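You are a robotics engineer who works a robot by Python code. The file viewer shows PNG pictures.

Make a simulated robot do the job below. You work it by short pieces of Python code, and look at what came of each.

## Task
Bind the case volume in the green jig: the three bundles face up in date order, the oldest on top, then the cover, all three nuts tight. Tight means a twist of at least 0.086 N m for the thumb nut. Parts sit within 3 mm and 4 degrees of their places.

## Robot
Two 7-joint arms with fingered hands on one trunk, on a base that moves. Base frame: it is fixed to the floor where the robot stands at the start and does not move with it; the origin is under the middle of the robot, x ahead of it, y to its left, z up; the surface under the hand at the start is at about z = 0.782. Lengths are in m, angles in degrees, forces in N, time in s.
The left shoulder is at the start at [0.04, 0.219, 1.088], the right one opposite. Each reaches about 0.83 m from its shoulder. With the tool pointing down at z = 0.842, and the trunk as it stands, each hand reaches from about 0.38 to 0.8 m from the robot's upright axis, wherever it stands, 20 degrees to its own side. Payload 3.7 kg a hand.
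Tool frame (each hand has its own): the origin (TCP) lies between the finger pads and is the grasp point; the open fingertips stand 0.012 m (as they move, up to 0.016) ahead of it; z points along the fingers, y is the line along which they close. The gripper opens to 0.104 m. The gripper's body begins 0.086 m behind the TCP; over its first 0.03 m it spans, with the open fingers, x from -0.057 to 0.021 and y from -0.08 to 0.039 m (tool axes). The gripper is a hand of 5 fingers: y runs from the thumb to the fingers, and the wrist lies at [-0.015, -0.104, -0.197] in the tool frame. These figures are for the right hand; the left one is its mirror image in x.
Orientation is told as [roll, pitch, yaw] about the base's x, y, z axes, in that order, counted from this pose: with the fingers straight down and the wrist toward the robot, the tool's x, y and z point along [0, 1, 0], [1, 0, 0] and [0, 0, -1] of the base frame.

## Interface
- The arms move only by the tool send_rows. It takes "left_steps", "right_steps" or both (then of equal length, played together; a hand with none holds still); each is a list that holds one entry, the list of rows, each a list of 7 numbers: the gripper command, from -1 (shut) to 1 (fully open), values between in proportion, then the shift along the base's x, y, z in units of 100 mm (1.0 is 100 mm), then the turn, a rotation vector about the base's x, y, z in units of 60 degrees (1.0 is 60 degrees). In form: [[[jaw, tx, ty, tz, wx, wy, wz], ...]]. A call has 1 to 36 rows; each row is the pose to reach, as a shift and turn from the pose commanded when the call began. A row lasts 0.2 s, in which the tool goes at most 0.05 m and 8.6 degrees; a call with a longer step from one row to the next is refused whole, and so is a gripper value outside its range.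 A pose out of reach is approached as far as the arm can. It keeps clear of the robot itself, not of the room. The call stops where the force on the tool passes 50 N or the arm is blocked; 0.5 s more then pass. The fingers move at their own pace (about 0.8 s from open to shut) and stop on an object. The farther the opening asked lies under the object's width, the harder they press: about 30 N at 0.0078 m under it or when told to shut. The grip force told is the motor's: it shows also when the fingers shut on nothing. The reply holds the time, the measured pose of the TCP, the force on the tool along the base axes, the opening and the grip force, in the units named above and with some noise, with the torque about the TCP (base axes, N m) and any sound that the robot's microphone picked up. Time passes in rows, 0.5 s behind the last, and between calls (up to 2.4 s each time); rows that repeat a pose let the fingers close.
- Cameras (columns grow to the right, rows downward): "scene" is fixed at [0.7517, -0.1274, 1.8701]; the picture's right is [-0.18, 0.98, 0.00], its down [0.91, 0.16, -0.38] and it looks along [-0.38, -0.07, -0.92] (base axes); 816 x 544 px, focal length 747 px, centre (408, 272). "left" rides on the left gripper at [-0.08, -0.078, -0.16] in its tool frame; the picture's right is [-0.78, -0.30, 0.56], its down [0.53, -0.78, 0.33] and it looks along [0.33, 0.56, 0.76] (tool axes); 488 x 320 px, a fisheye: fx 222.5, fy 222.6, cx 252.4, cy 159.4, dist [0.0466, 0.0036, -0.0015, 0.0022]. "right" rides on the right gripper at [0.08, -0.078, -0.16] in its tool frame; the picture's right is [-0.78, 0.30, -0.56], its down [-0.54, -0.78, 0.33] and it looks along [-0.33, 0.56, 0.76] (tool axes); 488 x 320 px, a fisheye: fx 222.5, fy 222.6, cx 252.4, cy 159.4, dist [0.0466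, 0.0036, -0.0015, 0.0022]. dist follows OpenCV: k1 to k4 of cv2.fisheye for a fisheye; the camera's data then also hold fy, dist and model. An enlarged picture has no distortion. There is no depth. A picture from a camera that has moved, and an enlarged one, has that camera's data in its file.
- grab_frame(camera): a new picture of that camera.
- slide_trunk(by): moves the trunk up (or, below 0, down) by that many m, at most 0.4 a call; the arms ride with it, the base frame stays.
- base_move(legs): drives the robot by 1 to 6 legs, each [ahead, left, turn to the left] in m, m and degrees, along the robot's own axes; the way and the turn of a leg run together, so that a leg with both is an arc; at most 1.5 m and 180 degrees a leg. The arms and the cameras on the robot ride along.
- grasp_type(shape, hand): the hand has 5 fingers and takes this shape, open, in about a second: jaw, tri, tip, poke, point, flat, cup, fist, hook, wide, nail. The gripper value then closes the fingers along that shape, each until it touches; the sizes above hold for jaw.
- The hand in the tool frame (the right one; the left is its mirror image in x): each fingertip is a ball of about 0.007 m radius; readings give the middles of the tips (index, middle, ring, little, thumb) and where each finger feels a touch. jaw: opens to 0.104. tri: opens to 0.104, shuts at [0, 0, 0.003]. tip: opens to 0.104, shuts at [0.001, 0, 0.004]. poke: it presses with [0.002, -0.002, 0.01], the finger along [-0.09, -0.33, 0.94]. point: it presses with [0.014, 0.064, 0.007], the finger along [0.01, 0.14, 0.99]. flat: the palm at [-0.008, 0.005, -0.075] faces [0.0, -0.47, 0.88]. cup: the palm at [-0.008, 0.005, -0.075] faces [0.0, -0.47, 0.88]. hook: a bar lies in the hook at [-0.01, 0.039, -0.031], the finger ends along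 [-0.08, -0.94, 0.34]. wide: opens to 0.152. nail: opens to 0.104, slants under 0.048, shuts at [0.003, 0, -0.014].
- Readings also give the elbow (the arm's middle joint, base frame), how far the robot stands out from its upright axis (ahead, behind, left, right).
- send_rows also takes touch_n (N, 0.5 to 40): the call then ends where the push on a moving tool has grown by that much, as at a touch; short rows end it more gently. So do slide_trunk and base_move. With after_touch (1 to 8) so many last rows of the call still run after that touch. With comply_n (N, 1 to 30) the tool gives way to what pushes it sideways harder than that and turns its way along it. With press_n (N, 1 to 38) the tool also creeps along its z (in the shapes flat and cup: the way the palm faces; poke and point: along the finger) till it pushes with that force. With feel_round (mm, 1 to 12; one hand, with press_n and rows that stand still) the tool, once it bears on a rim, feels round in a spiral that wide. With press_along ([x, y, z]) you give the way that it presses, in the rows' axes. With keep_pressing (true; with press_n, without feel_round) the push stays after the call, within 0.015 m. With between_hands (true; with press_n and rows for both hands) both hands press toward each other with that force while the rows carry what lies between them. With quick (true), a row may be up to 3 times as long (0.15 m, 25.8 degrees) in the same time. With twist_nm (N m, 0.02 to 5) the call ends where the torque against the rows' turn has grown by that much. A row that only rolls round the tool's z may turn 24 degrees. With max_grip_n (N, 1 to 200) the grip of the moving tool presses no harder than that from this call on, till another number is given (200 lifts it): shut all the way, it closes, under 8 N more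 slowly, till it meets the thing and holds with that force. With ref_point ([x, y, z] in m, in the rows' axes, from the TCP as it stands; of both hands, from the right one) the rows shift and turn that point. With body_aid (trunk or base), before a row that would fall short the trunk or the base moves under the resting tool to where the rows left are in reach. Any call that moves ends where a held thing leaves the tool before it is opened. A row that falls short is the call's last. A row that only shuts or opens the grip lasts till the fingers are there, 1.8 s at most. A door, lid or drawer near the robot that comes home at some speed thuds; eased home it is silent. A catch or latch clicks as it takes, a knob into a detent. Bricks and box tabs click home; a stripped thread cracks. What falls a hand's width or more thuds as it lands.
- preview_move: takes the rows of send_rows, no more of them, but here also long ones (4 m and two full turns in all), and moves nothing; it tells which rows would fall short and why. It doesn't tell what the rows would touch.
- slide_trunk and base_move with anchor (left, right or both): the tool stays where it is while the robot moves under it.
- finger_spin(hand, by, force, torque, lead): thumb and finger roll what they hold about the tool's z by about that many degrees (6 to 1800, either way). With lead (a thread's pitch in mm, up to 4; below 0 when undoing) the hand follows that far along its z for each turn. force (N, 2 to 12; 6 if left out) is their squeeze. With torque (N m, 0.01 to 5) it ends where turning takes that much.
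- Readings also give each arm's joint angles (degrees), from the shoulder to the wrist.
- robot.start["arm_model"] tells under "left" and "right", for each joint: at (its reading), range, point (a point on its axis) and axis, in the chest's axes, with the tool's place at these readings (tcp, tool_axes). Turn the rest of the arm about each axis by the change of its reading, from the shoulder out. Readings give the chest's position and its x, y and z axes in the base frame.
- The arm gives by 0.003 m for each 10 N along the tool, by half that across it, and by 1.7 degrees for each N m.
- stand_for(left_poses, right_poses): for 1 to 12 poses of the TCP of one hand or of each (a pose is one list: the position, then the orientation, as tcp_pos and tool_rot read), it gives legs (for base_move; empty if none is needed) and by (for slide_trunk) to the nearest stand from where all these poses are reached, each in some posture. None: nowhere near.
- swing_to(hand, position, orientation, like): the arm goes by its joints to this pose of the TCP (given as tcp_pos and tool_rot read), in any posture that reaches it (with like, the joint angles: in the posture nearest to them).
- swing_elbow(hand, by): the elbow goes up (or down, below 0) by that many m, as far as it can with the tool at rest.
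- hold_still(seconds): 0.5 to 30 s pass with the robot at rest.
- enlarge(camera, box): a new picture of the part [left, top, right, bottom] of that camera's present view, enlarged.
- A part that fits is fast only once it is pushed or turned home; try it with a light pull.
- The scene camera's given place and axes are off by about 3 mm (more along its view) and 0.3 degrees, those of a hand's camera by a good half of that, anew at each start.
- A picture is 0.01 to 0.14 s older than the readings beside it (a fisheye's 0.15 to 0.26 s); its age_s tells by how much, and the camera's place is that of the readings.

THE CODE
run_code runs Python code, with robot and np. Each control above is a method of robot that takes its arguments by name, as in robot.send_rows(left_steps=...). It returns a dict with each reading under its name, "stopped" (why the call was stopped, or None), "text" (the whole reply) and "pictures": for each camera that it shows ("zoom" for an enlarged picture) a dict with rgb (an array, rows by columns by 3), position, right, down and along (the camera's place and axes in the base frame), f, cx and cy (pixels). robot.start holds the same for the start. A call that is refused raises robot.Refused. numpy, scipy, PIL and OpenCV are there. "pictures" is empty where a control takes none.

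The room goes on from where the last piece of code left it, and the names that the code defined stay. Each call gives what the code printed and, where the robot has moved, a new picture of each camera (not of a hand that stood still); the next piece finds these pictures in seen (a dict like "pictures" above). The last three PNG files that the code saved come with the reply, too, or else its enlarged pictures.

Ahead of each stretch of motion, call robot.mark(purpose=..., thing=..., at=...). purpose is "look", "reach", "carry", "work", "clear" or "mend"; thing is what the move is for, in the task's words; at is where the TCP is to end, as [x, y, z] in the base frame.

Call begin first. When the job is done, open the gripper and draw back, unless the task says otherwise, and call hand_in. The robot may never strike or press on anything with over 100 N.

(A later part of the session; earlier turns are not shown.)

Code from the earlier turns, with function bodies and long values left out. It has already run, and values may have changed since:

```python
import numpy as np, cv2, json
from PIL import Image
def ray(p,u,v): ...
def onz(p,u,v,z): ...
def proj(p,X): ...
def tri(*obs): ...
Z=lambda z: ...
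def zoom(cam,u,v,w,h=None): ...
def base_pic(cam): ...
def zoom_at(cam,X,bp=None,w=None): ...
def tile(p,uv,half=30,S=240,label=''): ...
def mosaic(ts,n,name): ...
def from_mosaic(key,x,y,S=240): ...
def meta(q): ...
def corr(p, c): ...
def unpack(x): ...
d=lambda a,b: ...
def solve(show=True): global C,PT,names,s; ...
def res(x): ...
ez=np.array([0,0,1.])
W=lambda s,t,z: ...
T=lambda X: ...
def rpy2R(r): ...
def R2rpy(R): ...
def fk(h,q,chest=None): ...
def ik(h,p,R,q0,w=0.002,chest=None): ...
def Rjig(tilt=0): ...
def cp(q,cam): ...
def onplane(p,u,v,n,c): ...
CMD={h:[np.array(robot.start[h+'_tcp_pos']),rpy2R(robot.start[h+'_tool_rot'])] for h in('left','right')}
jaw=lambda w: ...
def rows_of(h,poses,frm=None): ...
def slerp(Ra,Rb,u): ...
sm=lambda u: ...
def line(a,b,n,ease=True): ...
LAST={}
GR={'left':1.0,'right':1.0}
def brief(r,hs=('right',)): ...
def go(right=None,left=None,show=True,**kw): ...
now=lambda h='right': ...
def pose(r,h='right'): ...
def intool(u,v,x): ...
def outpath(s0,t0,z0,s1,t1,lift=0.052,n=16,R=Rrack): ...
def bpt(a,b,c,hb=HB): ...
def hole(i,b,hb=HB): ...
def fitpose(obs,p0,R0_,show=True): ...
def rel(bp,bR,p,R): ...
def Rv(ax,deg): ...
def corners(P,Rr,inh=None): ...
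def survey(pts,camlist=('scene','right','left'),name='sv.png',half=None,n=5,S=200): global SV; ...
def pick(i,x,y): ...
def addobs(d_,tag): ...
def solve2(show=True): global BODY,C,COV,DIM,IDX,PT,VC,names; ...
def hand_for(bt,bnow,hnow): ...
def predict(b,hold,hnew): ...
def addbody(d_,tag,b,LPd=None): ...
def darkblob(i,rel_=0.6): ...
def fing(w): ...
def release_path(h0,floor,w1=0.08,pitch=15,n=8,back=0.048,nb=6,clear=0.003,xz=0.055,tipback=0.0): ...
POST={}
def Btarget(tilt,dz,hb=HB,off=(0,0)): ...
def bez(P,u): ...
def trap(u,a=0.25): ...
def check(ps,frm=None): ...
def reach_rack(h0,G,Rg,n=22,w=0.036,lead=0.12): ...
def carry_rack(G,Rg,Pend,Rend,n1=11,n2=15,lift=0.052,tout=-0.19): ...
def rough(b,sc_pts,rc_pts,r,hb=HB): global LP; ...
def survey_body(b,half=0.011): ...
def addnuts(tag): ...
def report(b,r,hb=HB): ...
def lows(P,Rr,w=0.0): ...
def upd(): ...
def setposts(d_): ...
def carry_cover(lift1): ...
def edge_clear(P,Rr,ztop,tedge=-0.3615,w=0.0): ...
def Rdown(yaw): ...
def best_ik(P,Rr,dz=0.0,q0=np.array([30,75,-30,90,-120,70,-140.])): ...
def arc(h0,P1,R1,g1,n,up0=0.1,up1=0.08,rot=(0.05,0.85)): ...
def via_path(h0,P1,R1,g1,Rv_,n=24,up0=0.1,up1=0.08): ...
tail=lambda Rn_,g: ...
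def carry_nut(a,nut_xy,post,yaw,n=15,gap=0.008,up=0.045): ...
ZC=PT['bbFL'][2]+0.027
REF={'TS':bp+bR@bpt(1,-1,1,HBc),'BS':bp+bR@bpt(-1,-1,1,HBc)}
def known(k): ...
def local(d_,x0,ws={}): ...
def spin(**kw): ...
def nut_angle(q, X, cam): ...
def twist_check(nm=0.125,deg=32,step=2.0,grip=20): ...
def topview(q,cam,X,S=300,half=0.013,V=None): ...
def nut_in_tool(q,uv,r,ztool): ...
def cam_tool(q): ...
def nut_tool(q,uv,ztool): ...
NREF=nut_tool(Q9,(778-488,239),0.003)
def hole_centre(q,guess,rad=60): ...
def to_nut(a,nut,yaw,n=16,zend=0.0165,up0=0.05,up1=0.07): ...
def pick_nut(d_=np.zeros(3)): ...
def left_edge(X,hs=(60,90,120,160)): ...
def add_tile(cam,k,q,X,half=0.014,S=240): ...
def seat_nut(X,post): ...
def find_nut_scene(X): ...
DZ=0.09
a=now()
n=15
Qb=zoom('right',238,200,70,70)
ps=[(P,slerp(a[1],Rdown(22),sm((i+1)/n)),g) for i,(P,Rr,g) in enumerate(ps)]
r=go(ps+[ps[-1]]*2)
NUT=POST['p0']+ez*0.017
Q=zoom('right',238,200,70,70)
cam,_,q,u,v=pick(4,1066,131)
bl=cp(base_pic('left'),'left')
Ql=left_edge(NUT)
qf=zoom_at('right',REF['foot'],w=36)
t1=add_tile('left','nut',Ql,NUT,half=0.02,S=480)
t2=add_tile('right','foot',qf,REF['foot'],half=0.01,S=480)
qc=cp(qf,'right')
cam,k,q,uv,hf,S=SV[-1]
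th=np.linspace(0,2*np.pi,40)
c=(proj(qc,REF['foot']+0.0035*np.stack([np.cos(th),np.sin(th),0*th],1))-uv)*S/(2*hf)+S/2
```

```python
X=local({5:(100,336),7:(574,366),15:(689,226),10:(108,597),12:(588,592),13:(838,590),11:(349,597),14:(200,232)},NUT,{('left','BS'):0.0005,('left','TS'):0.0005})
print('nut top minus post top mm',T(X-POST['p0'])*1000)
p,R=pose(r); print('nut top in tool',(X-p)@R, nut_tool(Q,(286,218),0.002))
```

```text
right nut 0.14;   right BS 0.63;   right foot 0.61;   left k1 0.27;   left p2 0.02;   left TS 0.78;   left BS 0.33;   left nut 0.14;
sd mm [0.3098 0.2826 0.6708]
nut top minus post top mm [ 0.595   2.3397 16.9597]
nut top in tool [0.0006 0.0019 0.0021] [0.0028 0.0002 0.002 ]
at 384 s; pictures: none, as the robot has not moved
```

```python
r=seat_nut(X,POST['p0'])
NUT=POST['p0']+ez*0.005
survey([('nut',NUT),('k1',REF['k1']),('BS',REF['BS']),('p2',POST['p2'])],camlist=('right','left'),n=5,S=240,half=0.014)
bl=cp(base_pic('left'),'left'); Ql=left_edge(NUT); mosaic([add_tile('left','nut',Ql,NUT,half=0.02,S=480)],1,'lt.png')
Q=zoom('right',238,200,70,70); Image.fromarray(Q['rgb']).save('q.png')
```

```text
t 386.9 stopped: stopped in row 11 (right hand): the force on the tool changed by as much as was asked; the commanded pose now lies on the row's line, as far along as the tool got
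right tcp(s,t,z) [ 0.3935 -0.2     0.8309] rot [0.3, -0.3, 22.1] F(s,t,z) [ 2.   0.7 -1.1] M [0.01  0.003 0.01 ] open 0.0145 grip 5.6
   q [80.9, 88.0, -120.7, 132.6, -153.2, 33.2, -126.2] elbow [0.0668, -0.5345, 1.1757]
   > right_touch: [[0.001, 0.0099, 0.0042], -, -, -, [0.0008, -0.0079, 0.0032]]
   > right joints allow a turn about the tool's z of: [10.0, -10.0]
   > stopped in row 11 (right hand): the force on the tool changed by as much as was asked; the commanded pose now lies on the row's line, as far along as the tool got
expected 12.1 went down mm 11.700000000000044 [[0.001, 0.0153, 0.0043], [-0.009, -0.0024, -0.0585], [-0.0257, -0.0047, -0.0643], [-0.0357, -0.0045, -0.07], [0.0, -0.0117, 0.0024]]
60 1031.5 [305.7809 241.5691]
at 387 s; pictures: scene, right, sv.png, lt.png, q.png
```

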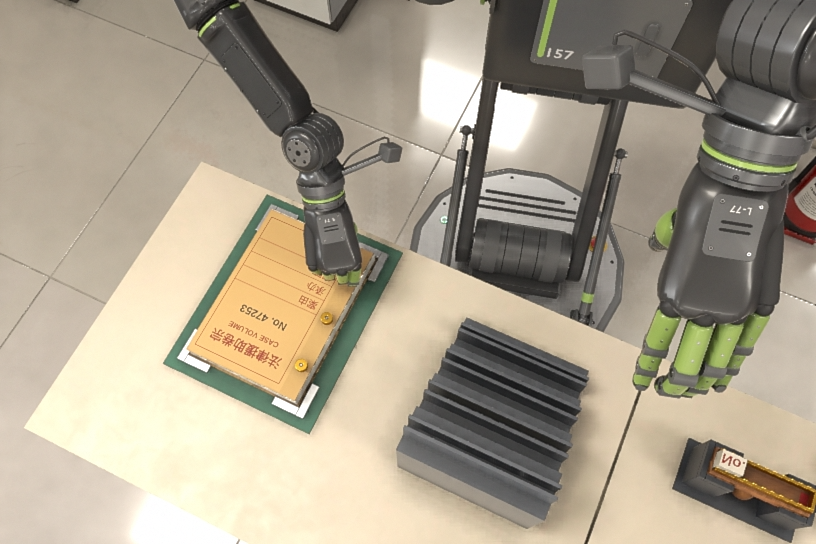

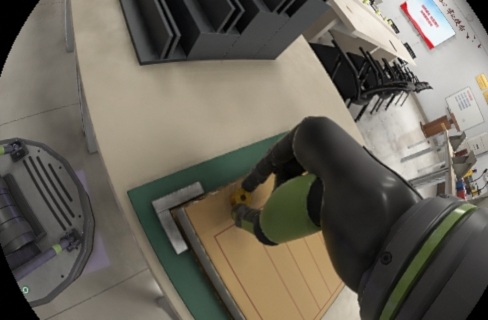

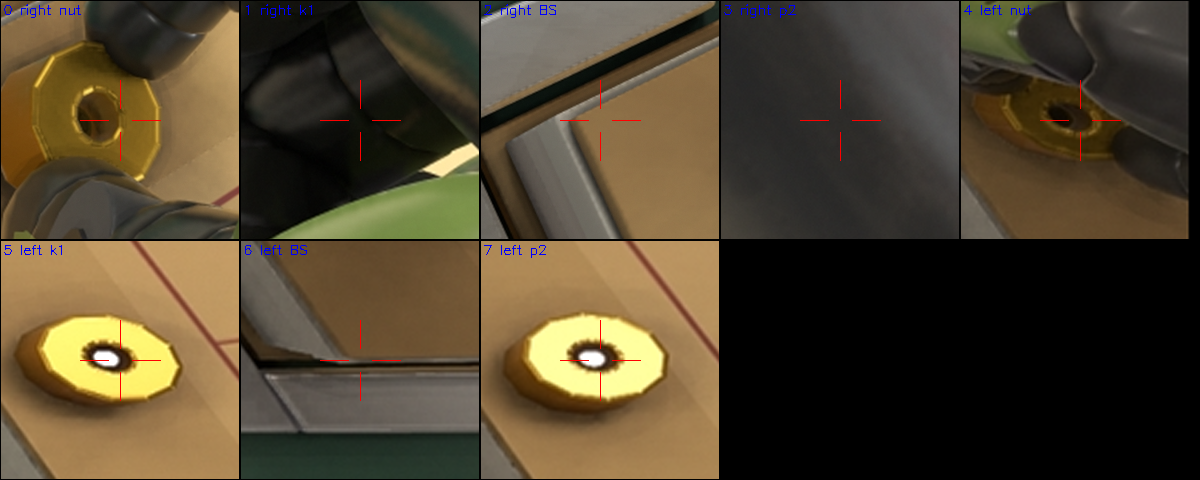

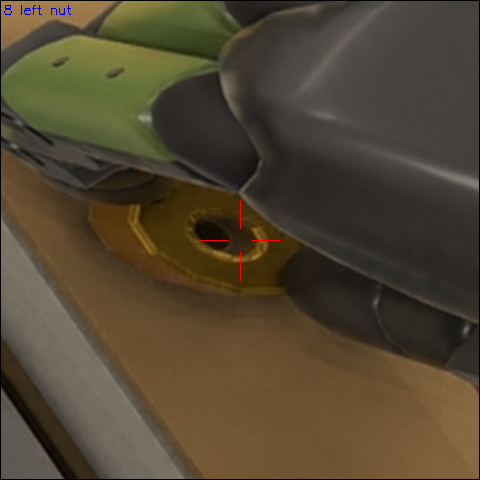

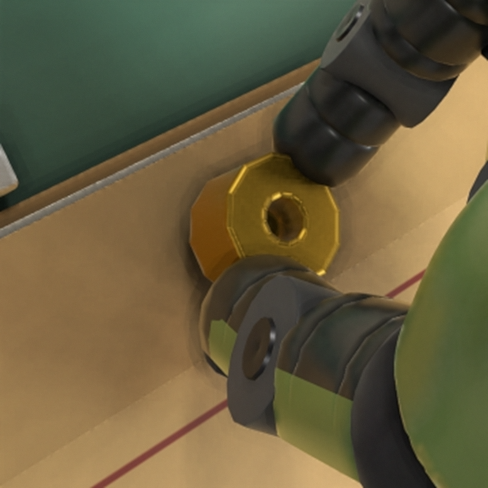

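```python
d_=nut_tool(Q,(285,218),0.0028)-NREF; print(d_*1000)
robot.mark(purpose='work',thing='thumb nut on the near post',at=[float(x) for x in CMD['right'][0]-ez*0.004])
a=now(); dd_=a[1]@np.array([d_[0],d_[1],0])-ez*0.0008
r=go([(a[0],a[1],jaw(0.022)),(a[0]+dd_,a[1],jaw(0.022))],max_grip_n=200,show=False)
r=spin(by=1800,force=10,lead=0.8)
Q=zoom('right',238,200,70,70)
```

```text
[ 1.8108  2.105  -0.2   ]
t 450.1 stopped: None
right tcp(s,t,z) [ 0.3933 -0.1974  0.8268] rot [0.3, -0.3, 22.1] F(s,t,z) [-0.1 -0.2  0.1] M [-0.008  0.029 -0.02 ] open 0.0207 grip 0.1
   q [80.3, 87.1, -120.8, 132.3, -154.7, 33.3, -124.5] elbow [0.0689, -0.5362, 1.1708]
   > left_mean force: [-0.12, -0.05, -0.13]
   > right_mean force: [0.94, 0.5, 0.11]
   > fingers rolled: 1386.0
   > strokes: 30
[[0.0005, 0.017, 0.0035], [-0.0081, -0.0033, -0.0528], [-0.0253, -0.0065, -0.0587], [-0.0371, -0.008, -0.0636], [0.0011, -0.0183, 0.0027]]
at 450 s; pictures: scene, right, 868_zoom.png
```

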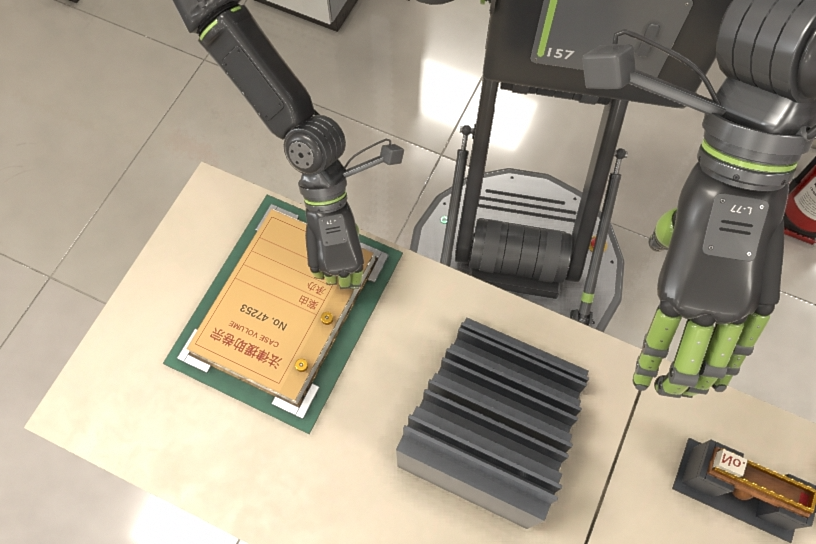

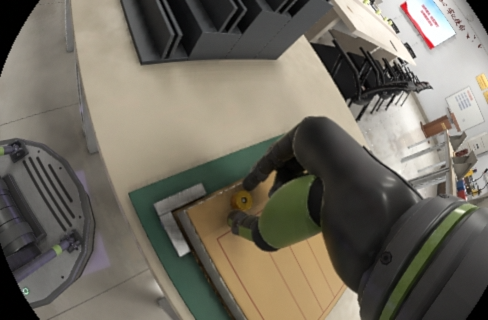

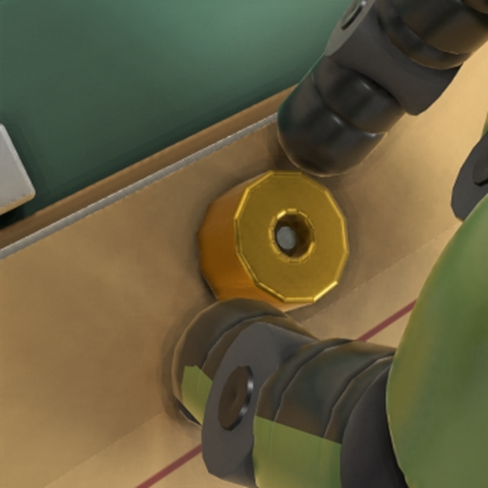

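```python
r=spin(by=540,force=12,lead=0.8)
Q=zoom('right',238,200,70,70)
```

```text
t 482.6 stopped: None
right tcp(s,t,z) [ 0.3933 -0.1974  0.8264] rot [0.3, -0.2, 22.1] F(s,t,z) [1.3 0.2 0.6] M [-0.008  0.029 -0.05 ] open 0.0179 grip 0.0
   q [80.2, 87.0, -120.8, 132.2, -154.8, 33.3, -124.4] elbow [0.0689, -0.5362, 1.1708]
   > left_mean force: [-0.1, -0.09, -0.21]
   > right_mean force: [0.43, 0.11, 0.21]
   > fingers rolled: 545.0
   > strokes: 15
[[0.0072, 0.0138, 0.0043], [-0.0084, -0.0033, -0.0516], [-0.0248, -0.007, -0.0592], [-0.0359, -0.007, -0.0654], [-0.0069, -0.0154, 0.0029]]
at 483 s; pictures: scene, 871_zoom.png
```

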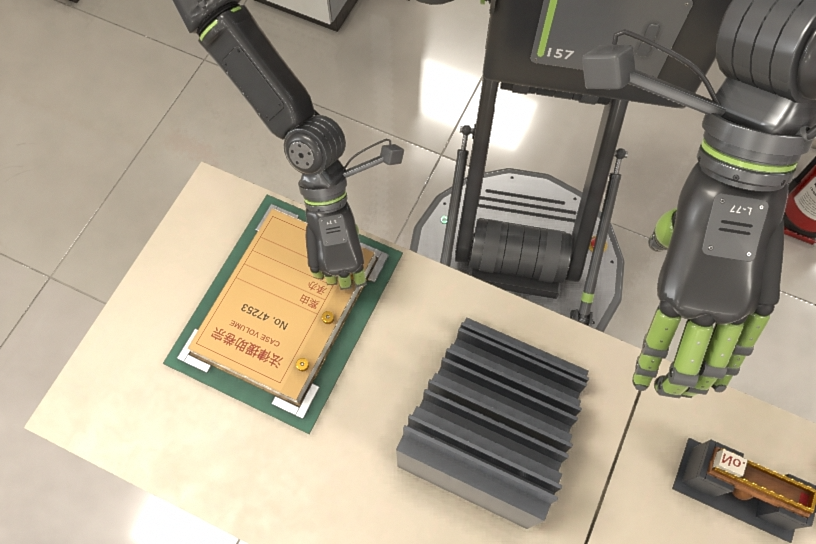

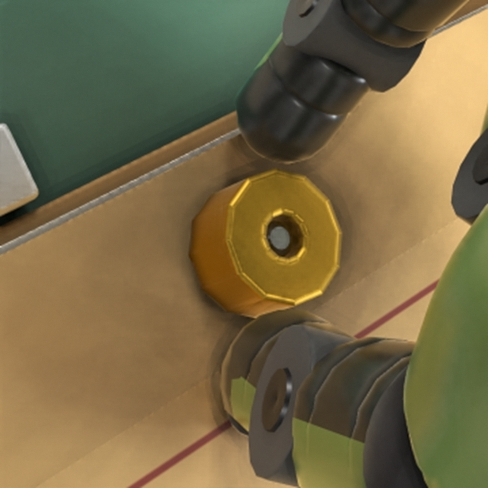

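```python
d_=nut_tool(Q,(284,236),0.0025)-NREF; print(d_*1000)
a=now(); NUTC=a[0]+a[1]@np.array([d_[0],d_[1],0]); ZB=a[0][2]   # nut axis and working height, in my command frame
R30=Rdown(30); P=NUTC+R30@np.array([0.0025,0,0])+ez*0.013
ps=[(a[0]+ez*0.004,a[1],jaw(0.023)),((a[0]+P)/2+ez*0.003,slerp(a[1],R30,0.5),jaw(0.023)),(P,R30,jaw(0.023))]
print(robot.preview_move(right_steps=[rows_of('right',ps+[(P-ez*0.013,Rdown(y),0) for y in(30,20,10,0,-8)])])['text'].split('\n')[0])
robot.mark(purpose='reach',thing='thumb nut on the near post',at=[float(x) for x in P-ez*0.013])
r=go(ps,show=False)
r=robot.grasp_type(shape='tri',hand='right'); GR['right']=1.0; print(r['right_fingertips'])
r=go([(P-ez*k/1000,R30,jaw(w)) for k,w in((1,0.075),(3,0.05),(6,0.032),(9,0.026),(9,0.026))]); print(r['right_fingertips'])
Q=zoom('right',238,200,70,70)
```

```text
[ 1.2014 -0.3084 -0.5   ]
every row is in reach
[[0.008, 0.0554, 0.0046], [-0.0099, 0.0542, 0.0036], [-0.025, -0.0062, -0.057], [-0.0363, -0.0086, -0.0619], [-0.0001, -0.0582, 0.0024]]
t 486.4 stopped: None
right tcp(s,t,z) [ 0.3907 -0.1941  0.8302] rot [0.1, 0.0, 29.9] F(s,t,z) [ 0.2 -0.  -0.1] M [-0.012  0.007  0.   ] open 0.0282 grip 0.0
   q [81.2, 87.7, -120.0, 131.0, -143.8, 29.3, -140.6] elbow [0.068, -0.536, 1.1732]
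   > right joints allow a turn about the tool's z of: [20.0, 0.0]
[[0.0086, 0.02, 0.0042], [-0.0091, 0.0205, 0.0028], [-0.025, -0.0062, -0.057], [-0.0363, -0.0086, -0.0619], [-0.0003, -0.0207, 0.0031]]
at 486 s; pictures: scene, right, 877_zoom.png
```

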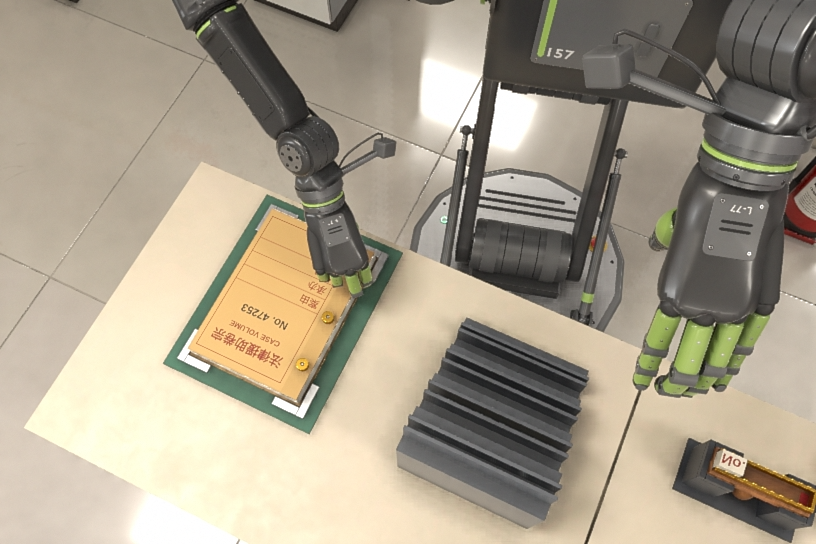

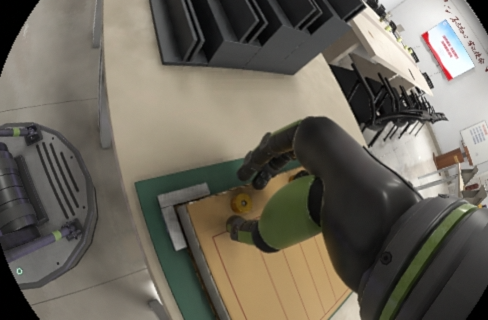

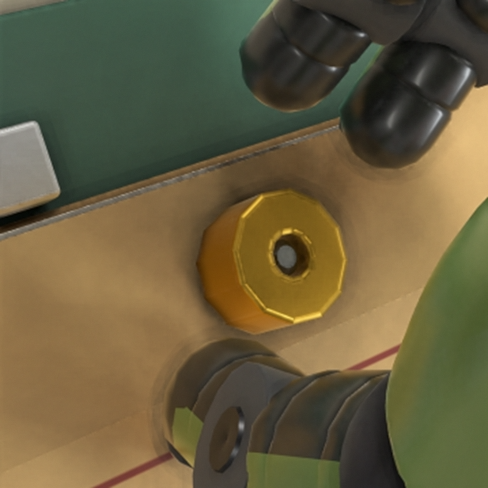

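```python
TREF=NREF+np.array([0,0.001,0])
d_=nut_tool(Q,(291,255),0.0063)-TREF; print(d_*1000)
a=now(); dd_=a[1]@np.array([d_[0],d_[1],0])
ps=[(a[0]+dd_*min(1,(i+1)/2)-ez*k/1000,a[1],a[2]) for i,k in enumerate((0.8,1.8,2.8,3.6,4.4,5.2,6.0))]
r=go(ps,touch_n=2.0); print(r['right_fingertips'])
Q=zoom('right',238,200,70,70)
```

```text
[-2.5263 -1.3495  3.3   ]
t 488.1 stopped: None
right tcp(s,t,z) [ 0.3927 -0.1954  0.8247] rot [0.1, 0.0, 29.9] F(s,t,z) [-0.5 -1.3  9.3] M [-0.062  0.118  0.   ] open 0.0256 grip 0.0
   q [80.7, 87.3, -120.1, 129.9, -144.0, 28.5, -140.5] elbow [0.0689, -0.5357, 1.1713]
   > right joints allow a turn about the tool's z of: [10.0, 0.0]
[[0.0081, 0.02, 0.004], [-0.0089, 0.0194, 0.0043], [-0.0249, -0.0068, -0.0546], [-0.0368, -0.0086, -0.0618], [-0.0003, -0.0207, 0.0031]]
at 488 s; pictures: scene, right, 880_zoom.png
```

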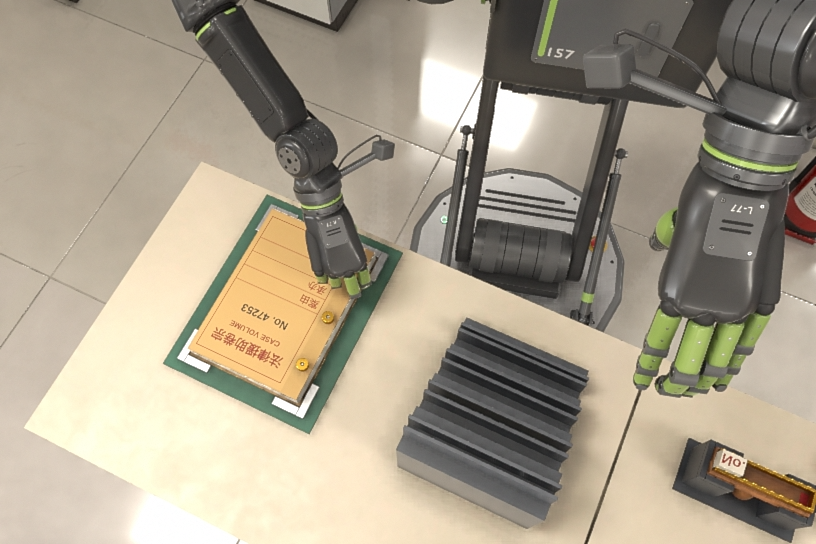

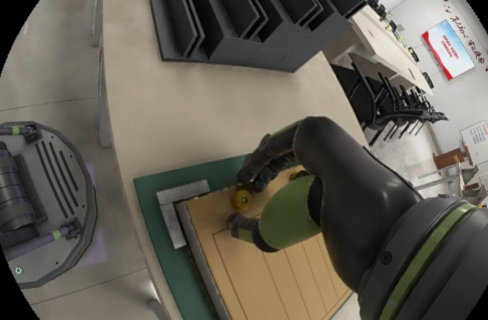

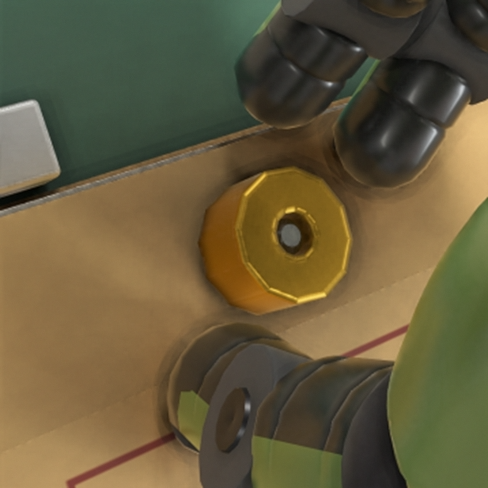

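```python
print((nut_tool(Q,(294,234),0.0012)-TREF)*1000)
a=now(); P=a[0]+ez*0.0023
robot.mark(purpose='work',thing='thumb nut on the near post',at=[float(x) for x in P])
r=go([(P,a[1],a[2])]*2+[(P,a[1],-1.0)]*3,max_grip_n=16); print(r['right_fingertips'])
Qa=zoom('right',238,200,70,70)
```

```text
[ 0.5697 -0.9557 -1.8   ]
t 489.8 stopped: None
right tcp(s,t,z) [ 0.391  -0.1953  0.8273] rot [0.1, 0.0, 30.0] F(s,t,z) [-3.  -0.4  2.8] M [-0.219  0.087  0.   ] open 0.0006 grip 16.0
   q [80.7, 87.6, -120.1, 130.2, -144.2, 28.4, -140.4] elbow [0.0671, -0.537, 1.1714]
   > left_mean force: [0.1, 0.26, -0.13]
   > right_mean force: [-1.1, -0.47, 3.7]
   > right_touch: [[0.0077, 0.0033, 0.0038], [-0.0049, 0.0062, 0.011], -, -, [-0.0003, -0.009, 0.0029]]
   > right joints allow a turn about the tool's z of: [20.0, 0.0]
[[0.009, 0.0044, 0.0046], [-0.0093, 0.0096, 0.0036], [-0.025, -0.0066, -0.0582], [-0.0365, -0.0082, -0.0644], [-0.0006, -0.0107, 0.0025]]
at 490 s; pictures: scene, right, 883_zoom.png
```

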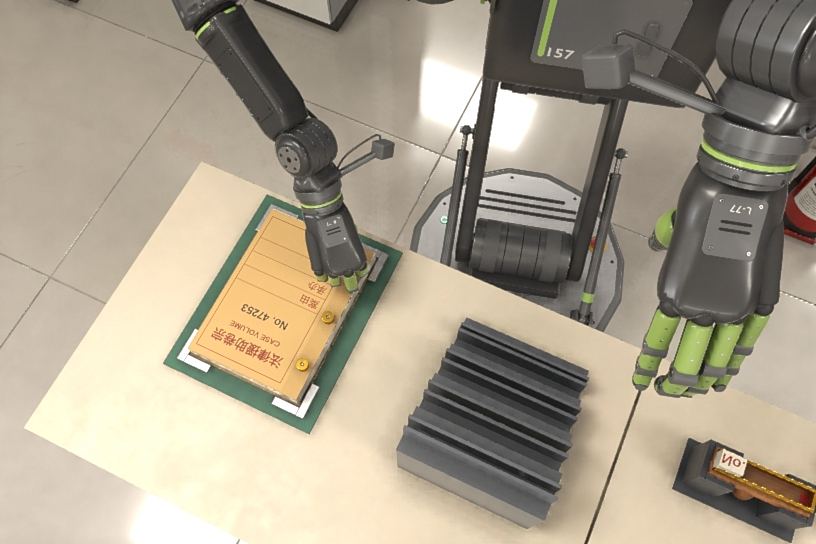

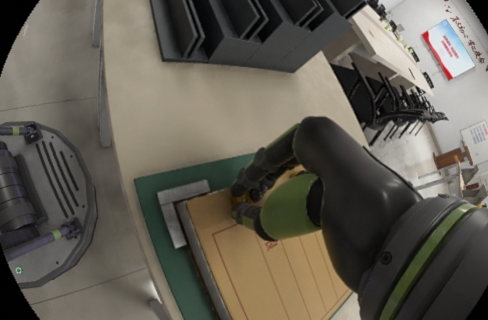

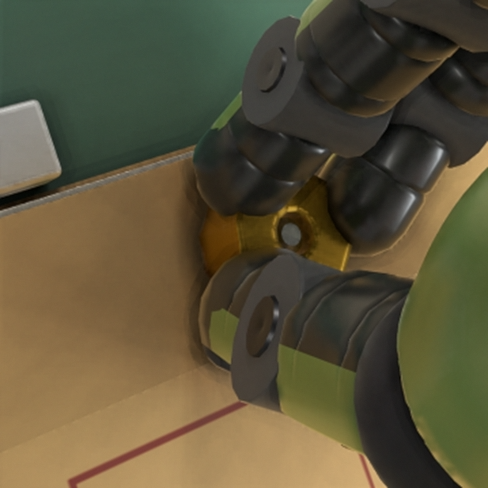

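```python
def tri_twist(deg,nm=0.14,step=2.0,dz=0.0003):
    a=now()
    ps=[(a[0]+ez*dz,Rv(ez,-step*(i+1))@a[1],-1.0) for i in range(int(deg/step))]
    r=go(ps,twist_nm=nm); print(r['right_fingertips']); return r
r=tri_twist(36)
Qb=zoom('right',238,200,70,70)
```

```text
t 493.9 stopped: None
right tcp(s,t,z) [ 0.3921 -0.1944  0.8297] rot [0.1, -0.4, -6.1] F(s,t,z) [-2.   5.8  7.5] M [-0.053  0.007  0.08 ] open 0.0001 grip 17.1
   q [-13.4, 68.1, -20.0, 139.0, -163.3, 67.4, -114.0] elbow [0.0283, -0.5118, 1.0616]
   > right_touch: [[0.0062, 0.0015, 0.0097], [-0.0048, 0.0081, 0.0088], -, -, [-0.0073, -0.0065, 0.0089]]
   > right joints allow a turn about the tool's z of: [0.0, -40.0]
[[0.0072, -0.0001, 0.0026], [-0.0066, 0.0098, 0.0053], [-0.0268, -0.0031, -0.0652], [-0.0362, -0.0052, -0.0713], [-0.008, -0.0038, 0.0014]]
at 494 s; pictures: scene, right, 886_zoom.png
```

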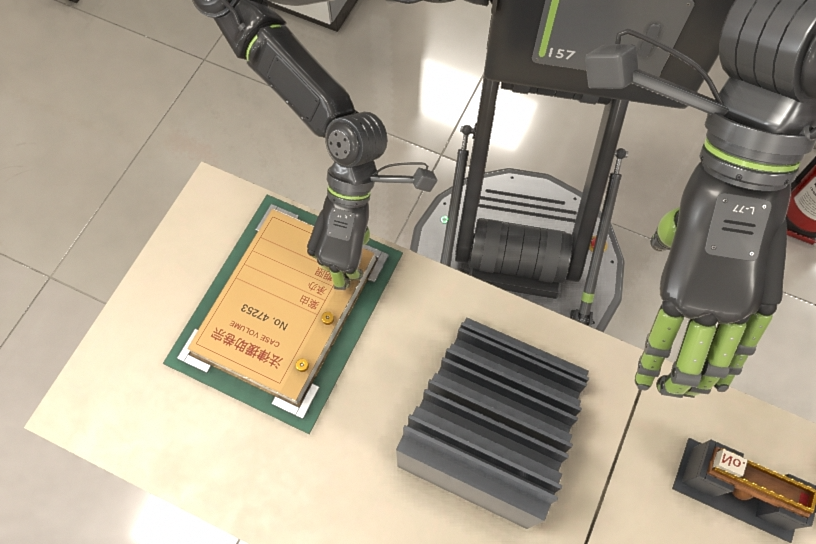

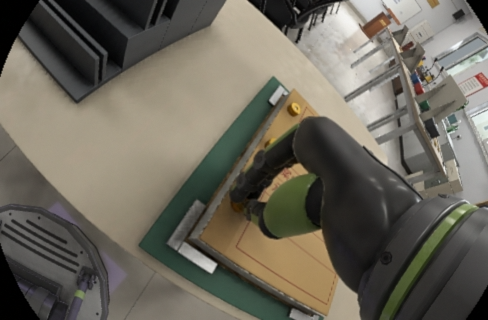

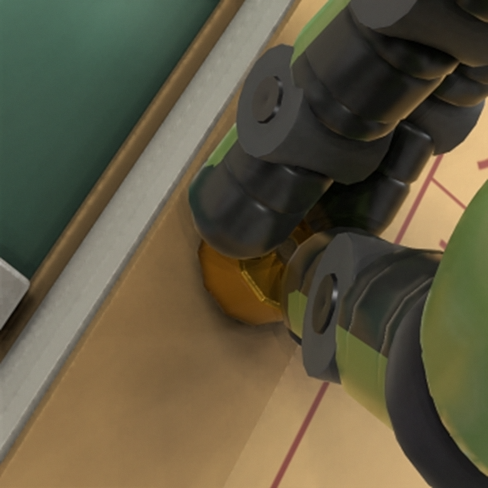

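```python
robot.mark(purpose='mend',thing='thumb nut on the near post',at=[float(x) for x in CMD['right'][0]])
a=now(); P=a[0]+ez*0.016
ps=[(a[0],a[1],jaw(0.028))]+line((a[0],a[1],jaw(0.028)),(P,Rdown(20),jaw(0.03)),5)
r=go(ps,max_grip_n=200)
r=robot.grasp_type(shape='nail',hand='right'); GR['right']=1.0; print(r['right_fingertips'])
r=go([(P,Rdown(20),jaw(w)) for w in(0.07,0.045,0.028,0.028)]); print(r['right_fingertips'])
Q=zoom('right',245,200,80,80)
bl=cp(base_pic('left'),'left'); Ql=left_edge(POST['p0']+ez*0.015)
```

```text
t 497.8 stopped: None
right tcp(s,t,z) [ 0.3906 -0.1967  0.8413] rot [-0.3, -0.4, 20.0] F(s,t,z) [-0.1  0.3  0.3] M [ 0.015 -0.017  0.01 ] open 0.0318 grip 0.0
   q [-16.0, 86.8, -20.0, 135.4, -150.0, 39.1, -129.7] elbow [0.0519, -0.5363, 1.158]
   > right joints allow a turn about the tool's z of: [30.0, -10.0]
[[0.0011, 0.0584, 0.0022], [-0.0084, -0.0025, -0.0429], [-0.0253, -0.0075, -0.0548], [-0.0361, -0.0082, -0.062], [0.0004, -0.0587, 0.002]]
t 501.4 stopped: None
right tcp(s,t,z) [ 0.3904 -0.1969  0.841 ] rot [-0.4, -0.5, 19.9] F(s,t,z) [-0.   0.9  0.1] M [ 0.003 -0.01   0.01 ] open 0.0269 grip 0.1
   q [-16.1, 86.9, -20.0, 135.4, -150.2, 39.1, -129.5] elbow [0.0519, -0.5363, 1.158]
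   > left_mean force: [0.07, -0.05, -0.19]
   > right_mean force: [-0.09, -0.08, 0.05]
   > right joints allow a turn about the tool's z of: [30.0, -10.0]
[[0.0021, 0.0215, -0.0139], [-0.0083, -0.0044, -0.0467], [-0.0253, -0.0075, -0.0548], [-0.0361, -0.0082, -0.062], [0.0021, -0.0222, -0.0148]]
60 1031.5 [326.7421 240.8806]
at 501 s; pictures: scene, right, 891_zoom.png, 893_zoom.png
```

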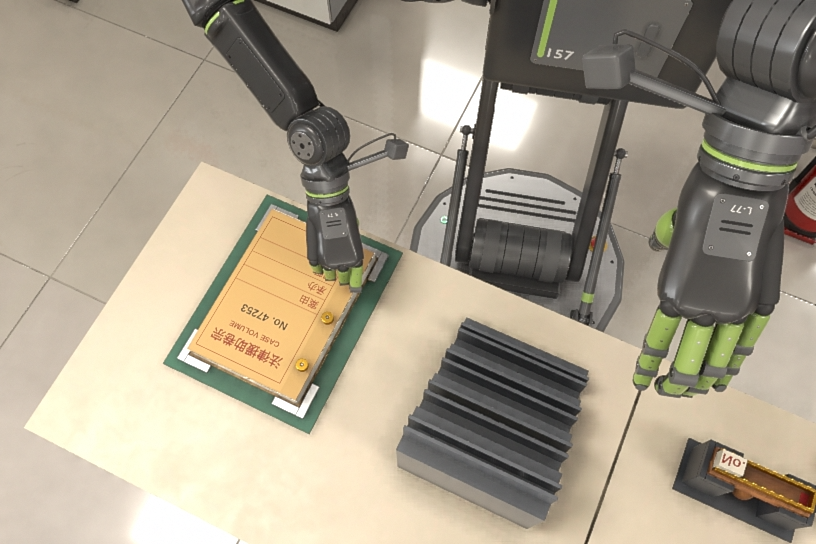

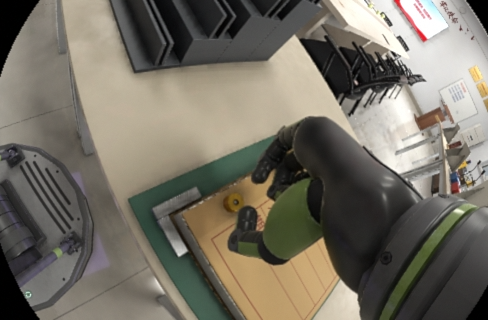

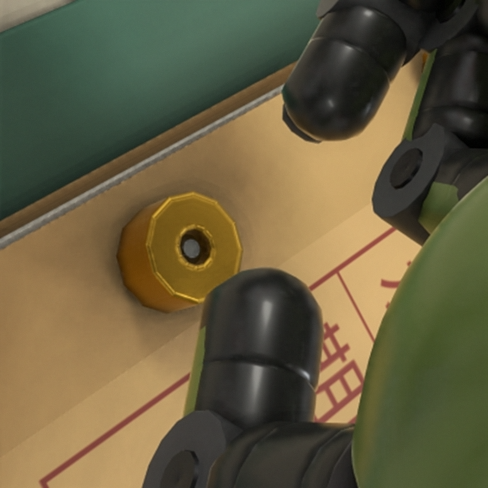

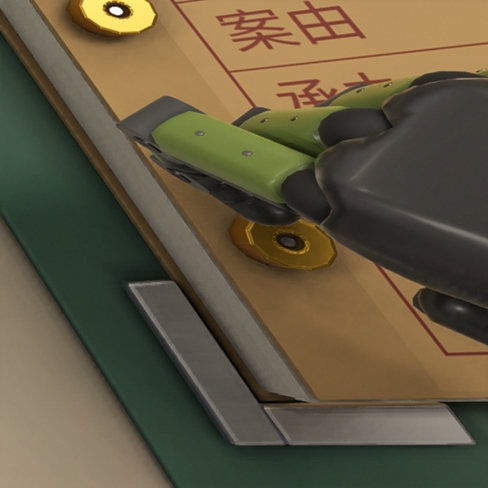

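```python
NNREF=NREF+np.array([0.002,0,0])
d_=nut_tool(Q,(195,247),0.0172)-NNREF; print(d_*1000)
a=now(); dd_=a[1]@np.array([d_[0],d_[1],0])
ps=[(a[0]+dd_*min(1,(i+1)/2)-ez*k/1000,a[1],a[2]) for i,k in enumerate((3,9,16,22,26,28))]
print(robot.preview_move(right_steps=[rows_of('right',ps+[(ps[-1][0]-ez*0.005,Rdown(y),0) for y in (20,10,0,-10)])])['text'].split('\n')[0])
robot.mark(purpose='reach',thing='thumb nut on the near post',at=[float(x) for x in ps[-1][0]-ez*0.004])
r=go(ps)
a=now(); r=go([a]*5,press_n=1.5); print(r['right_fingertips'])
Q=zoom('right',250,200,80,80)
```

```text
[-1.6274  1.2532 14.2   ]
right hand would fall short: row 10 (row 10: joint 5 at its end (1 is at the shoulder); short by 0.0 m and 4.0 degrees; another posture of the arm reaches the last pose; with body_aid the robot looks for a place from which the rows are in reach)
t 502.9 stopped: None
right tcp(s,t,z) [ 0.393  -0.1954  0.8118] rot [-0.1, -0.2, 20.0] F(s,t,z) [-1.2 -1.4 -0.1] M [-0.01  -0.003 -0.01 ] open 0.0269 grip 0.0
   q [-14.6, 79.5, -22.9, 131.4, -151.3, 39.8, -135.6] elbow [0.0399, -0.5265, 1.1205]
   > right joints allow a turn about the tool's z of: [20.0, -20.0]
t 504.4 stopped: None
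right tcp(s,t,z) [ 0.394  -0.1963  0.8093] rot [-0.3, -0.3, 19.9] F(s,t,z) [-0.9 -0.4  0.6] M [ 0.053  0.035 -0.01 ] open 0.0269 grip 0.2
   q [-14.6, 79.0, -23.1, 131.0, -151.6, 39.8, -135.9] elbow [0.0395, -0.532, 1.1135]
   > left_mean force: [-0.16, -0.01, 0.07]
   > right_mean force: [-0.16, -0.18, -0.05]
   > right joints allow a turn about the tool's z of: [20.0, -20.0]
[[0.0025, 0.0211, -0.0132], [-0.0083, -0.0044, -0.0467], [-0.0253, -0.0075, -0.0548], [-0.0361, -0.0082, -0.062], [0.0021, -0.0222, -0.0148]]
at 504 s; pictures: scene, right, 898_zoom.png
```

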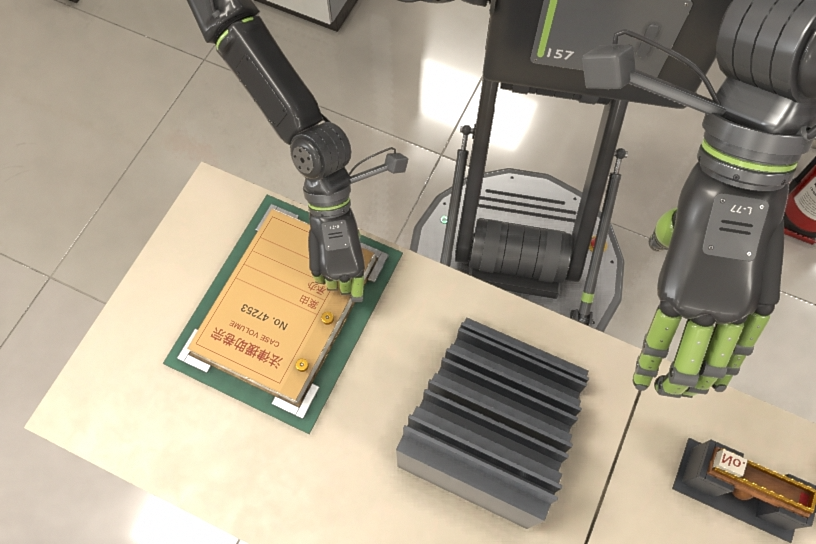

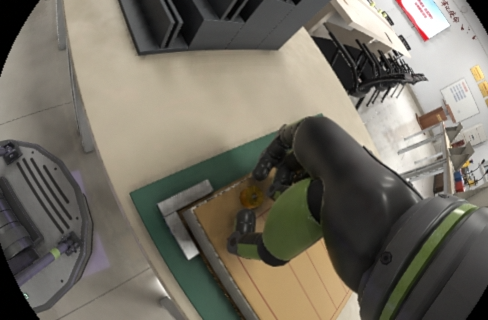

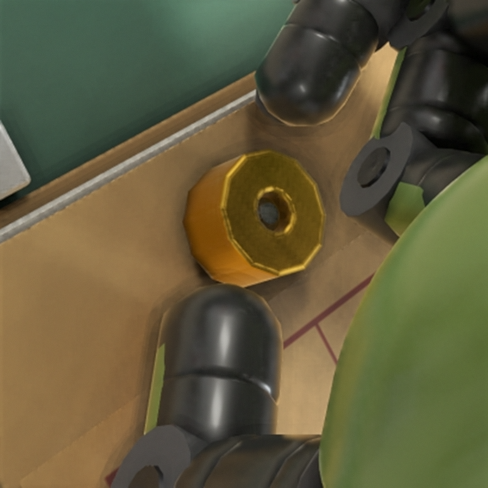

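```python
d_=nut_tool(Q,(274,211),-0.0148)-NNREF; print(d_*1000)
a=now(); dd_=a[1]@np.array([d_[0],d_[1],0])
r=go([(a[0]+dd_,a[1],a[2])]*5,press_n=2.5); print(r['right_fingertips'])
a=now(); r=go([(a[0],a[1],-1.0)]*3,max_grip_n=12); print(r['right_fingertips'])
Q=zoom('right',250,200,80,80)
```

```text
[ -1.1046   0.0792 -17.8   ]
t 505.6 stopped: None
right tcp(s,t,z) [ 0.3953 -0.1978  0.8066] rot [-0.2, -0.4, 19.9] F(s,t,z) [ 1.1 -0.9  3.2] M [ 0.11  -0.064 -0.08 ] open 0.0273 grip 0.1
   q [-14.7, 78.7, -23.3, 130.3, -151.8, 39.3, -136.1] elbow [0.0359, -0.528, 1.116]
   > left_mean force: [0.25, -0.11, -0.06]
   > right_mean force: [0.27, -0.41, 1.12]
   > right joints allow a turn about the tool's z of: [20.0, -20.0]
[[0.0029, 0.0212, -0.0147], [-0.0083, -0.0044, -0.0467], [-0.0253, -0.0075, -0.0548], [-0.0366, -0.0078, -0.0622], [0.0021, -0.0222, -0.0148]]
t 507.1 stopped: None
right tcp(s,t,z) [ 0.3943 -0.1968  0.806 ] rot [-0.1, -0.2, 19.9] F(s,t,z) [-3.8 -0.2  4.6] M [-0.105  0.045 -0.04 ] open 0.0096 grip 11.7
   q [-14.7, 78.7, -23.4, 130.4, -151.8, 39.3, -136.1] elbow [0.0359, -0.528, 1.116]
   > left_mean force: [0.1, 0.15, 0.2]
   > right_mean force: [1.56, -0.99, 2.99]
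   > right joints allow a turn about the tool's z of: [20.0, -20.0]
[[0.0059, 0.0084, -0.0154], [-0.0085, -0.0021, -0.0499], [-0.0254, -0.0075, -0.0589], [-0.0359, -0.0082, -0.065], [0.0034, -0.0143, -0.016]]
at 507 s; pictures: scene, right, 902_zoom.png
```

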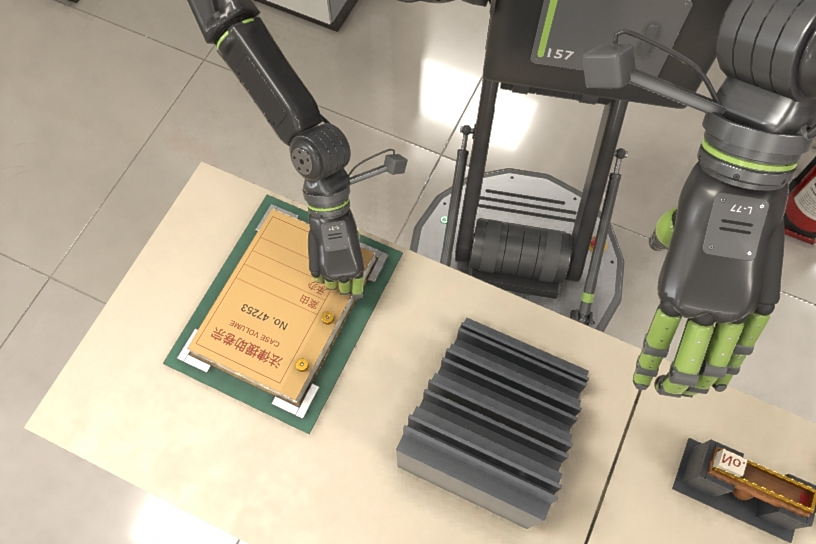

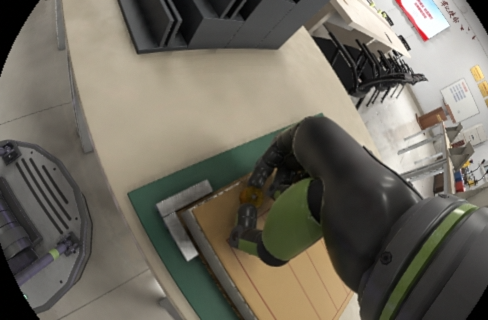

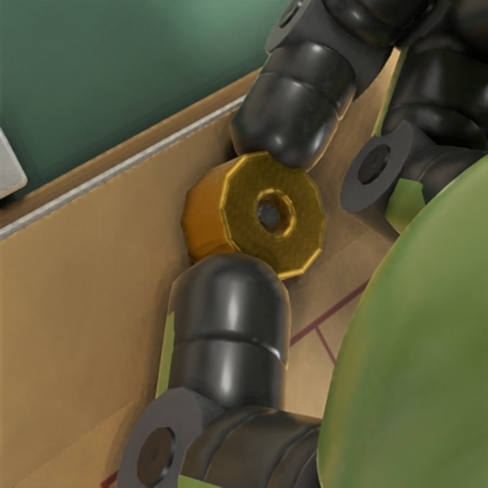

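```python
from PIL import Image
q=zoom('right',250,200,80,80); Image.fromarray(q['rgb']).save('a.png')
b=robot.grab_frame(camera='right')['pictures']['right']; Image.fromarray(b['rgb']).resize((976,640)).save('b.png')
c=robot.grab_frame(camera='scene')['pictures']['scene']; Image.fromarray(c['rgb']).save('c.png')
print(LAST['r']['text'])
```

```text
t: 507.1
left_tcp_pos: [0.5149, 0.0288, 1.3206]
left_tool_rot: [0.1, 0.1, -0.1]
left_force: [0.1, 0.8, -0.2]
left_mean force: [0.1, 0.15, 0.2]
left_torque: [0.03, 0.04, -0.02]
left_opening: 0.1037
left_gripper_force: 0.1
left_shape: jaw
left_fingertips: [[-0.0059, 0.0578, 0.0031], [0.0107, 0.0588, 0.0032], [0.0277, 0.0603, 0.0], [0.0423, 0.0562, -0.0194], [0.0002, -0.0593, 0.0021]]
left_joint angles: [111.6, 7.2, -53.1, 69.3, 60.9, -115.1, 50.5]
left_elbow: [0.3284, 0.2448, 1.3163]
right_tcp_pos: [0.3309, -0.291, 0.806]
right_tool_rot: [-0.1, -0.2, 19.9]
right_force: [-3.7, 0.8, 4.6]
right_mean force: [1.56, -0.99, 2.99]
right_torque: [-0.09, 0.07, -0.04]
right_opening: 0.0096
right_gripper_force: 11.7
right_shape: nail
right_fingertips: [[0.0059, 0.0084, -0.0154], [-0.0085, -0.0021, -0.0499], [-0.0254, -0.0075, -0.0589], [-0.0359, -0.0082, -0.065], [0.0034, -0.0143, -0.016]]
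right_joint angles: [-14.7, 78.7, -23.4, 130.4, -151.8, 39.3, -136.1]
right_elbow: [0.0359, -0.528, 1.116]
right joints allow a turn about the tool's z of: [20.0, -20.0]
trunk travel left (down, up): [-0.424, 0.047]
robot x, y, heading: [0.0029, -0.0001, 0.3]
stands out: [0.591, 0.327, 0.318, 0.604]
chest position: [0.0026, -0.0013, 1.1876]
chest axes: [[1.0, 0.0, -0.0014], [0.0, 1.0, 0.0016], [0.0014, -0.0016, 1.0]]
at 507 s; pictures: a.png, b.png, c.png
```

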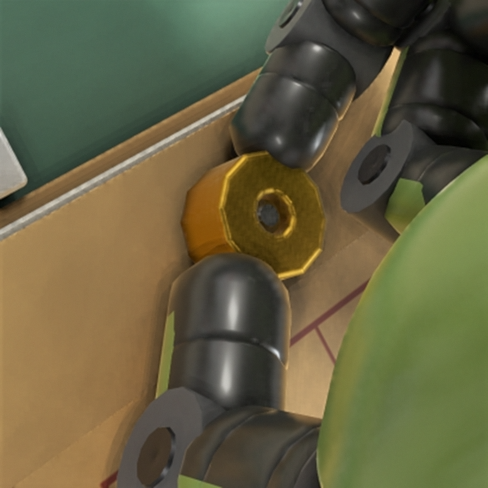

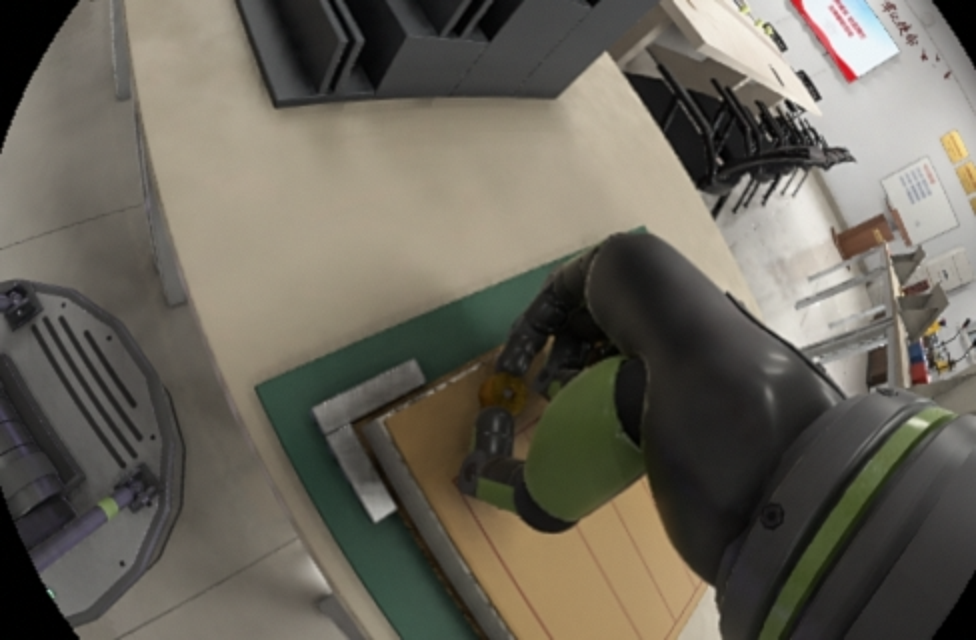

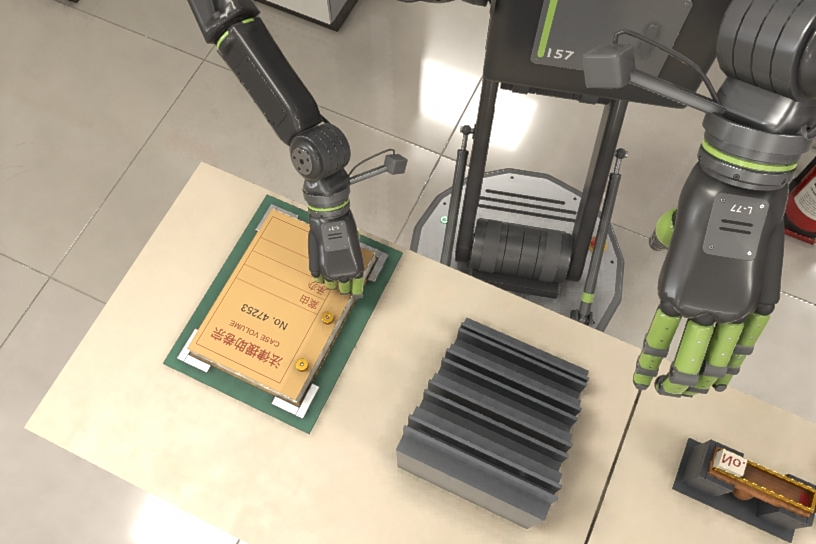

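```python
g=robot.grab_frame(camera='right'); print([k for k in g.keys()])
for zt in(-0.0185,-0.019,-0.0195):
    print(zt,nut_tool(q,(274,212),zt), nut_tool(q,(274,212),zt)-NNREF)
print({k:(v if k!='rgb' else v.shape) for k,v in q.items()})
```

```text
['stopped', 'text', 'taken', 'pictures']
-0.0185 [ 0.0036 -0.0036 -0.0185] [ 0.0008 -0.002  -0.0215]
-0.019 [ 0.0039 -0.0038 -0.019 ] [ 0.0011 -0.0023 -0.022 ]
-0.0195 [ 0.0042 -0.0041 -0.0195] [ 0.0014 -0.0025 -0.0225]
{'position': array([ 0.2286, -0.2427,  0.9667]), 'right': array([ 0.5396, -0.6288,  0.5599]), 'down': array([-0.5465, -0.7674, -0.3352]), 'along': array([ 0.6405, -0.1251, -0.7577]), 'f': 1292.7, 'cx': 258.8, 'cy': -3.8, 'age_s': 0.252, 'rgb': (488, 488, 3)}
at 507 s; pictures: none, as the robot has not moved
```

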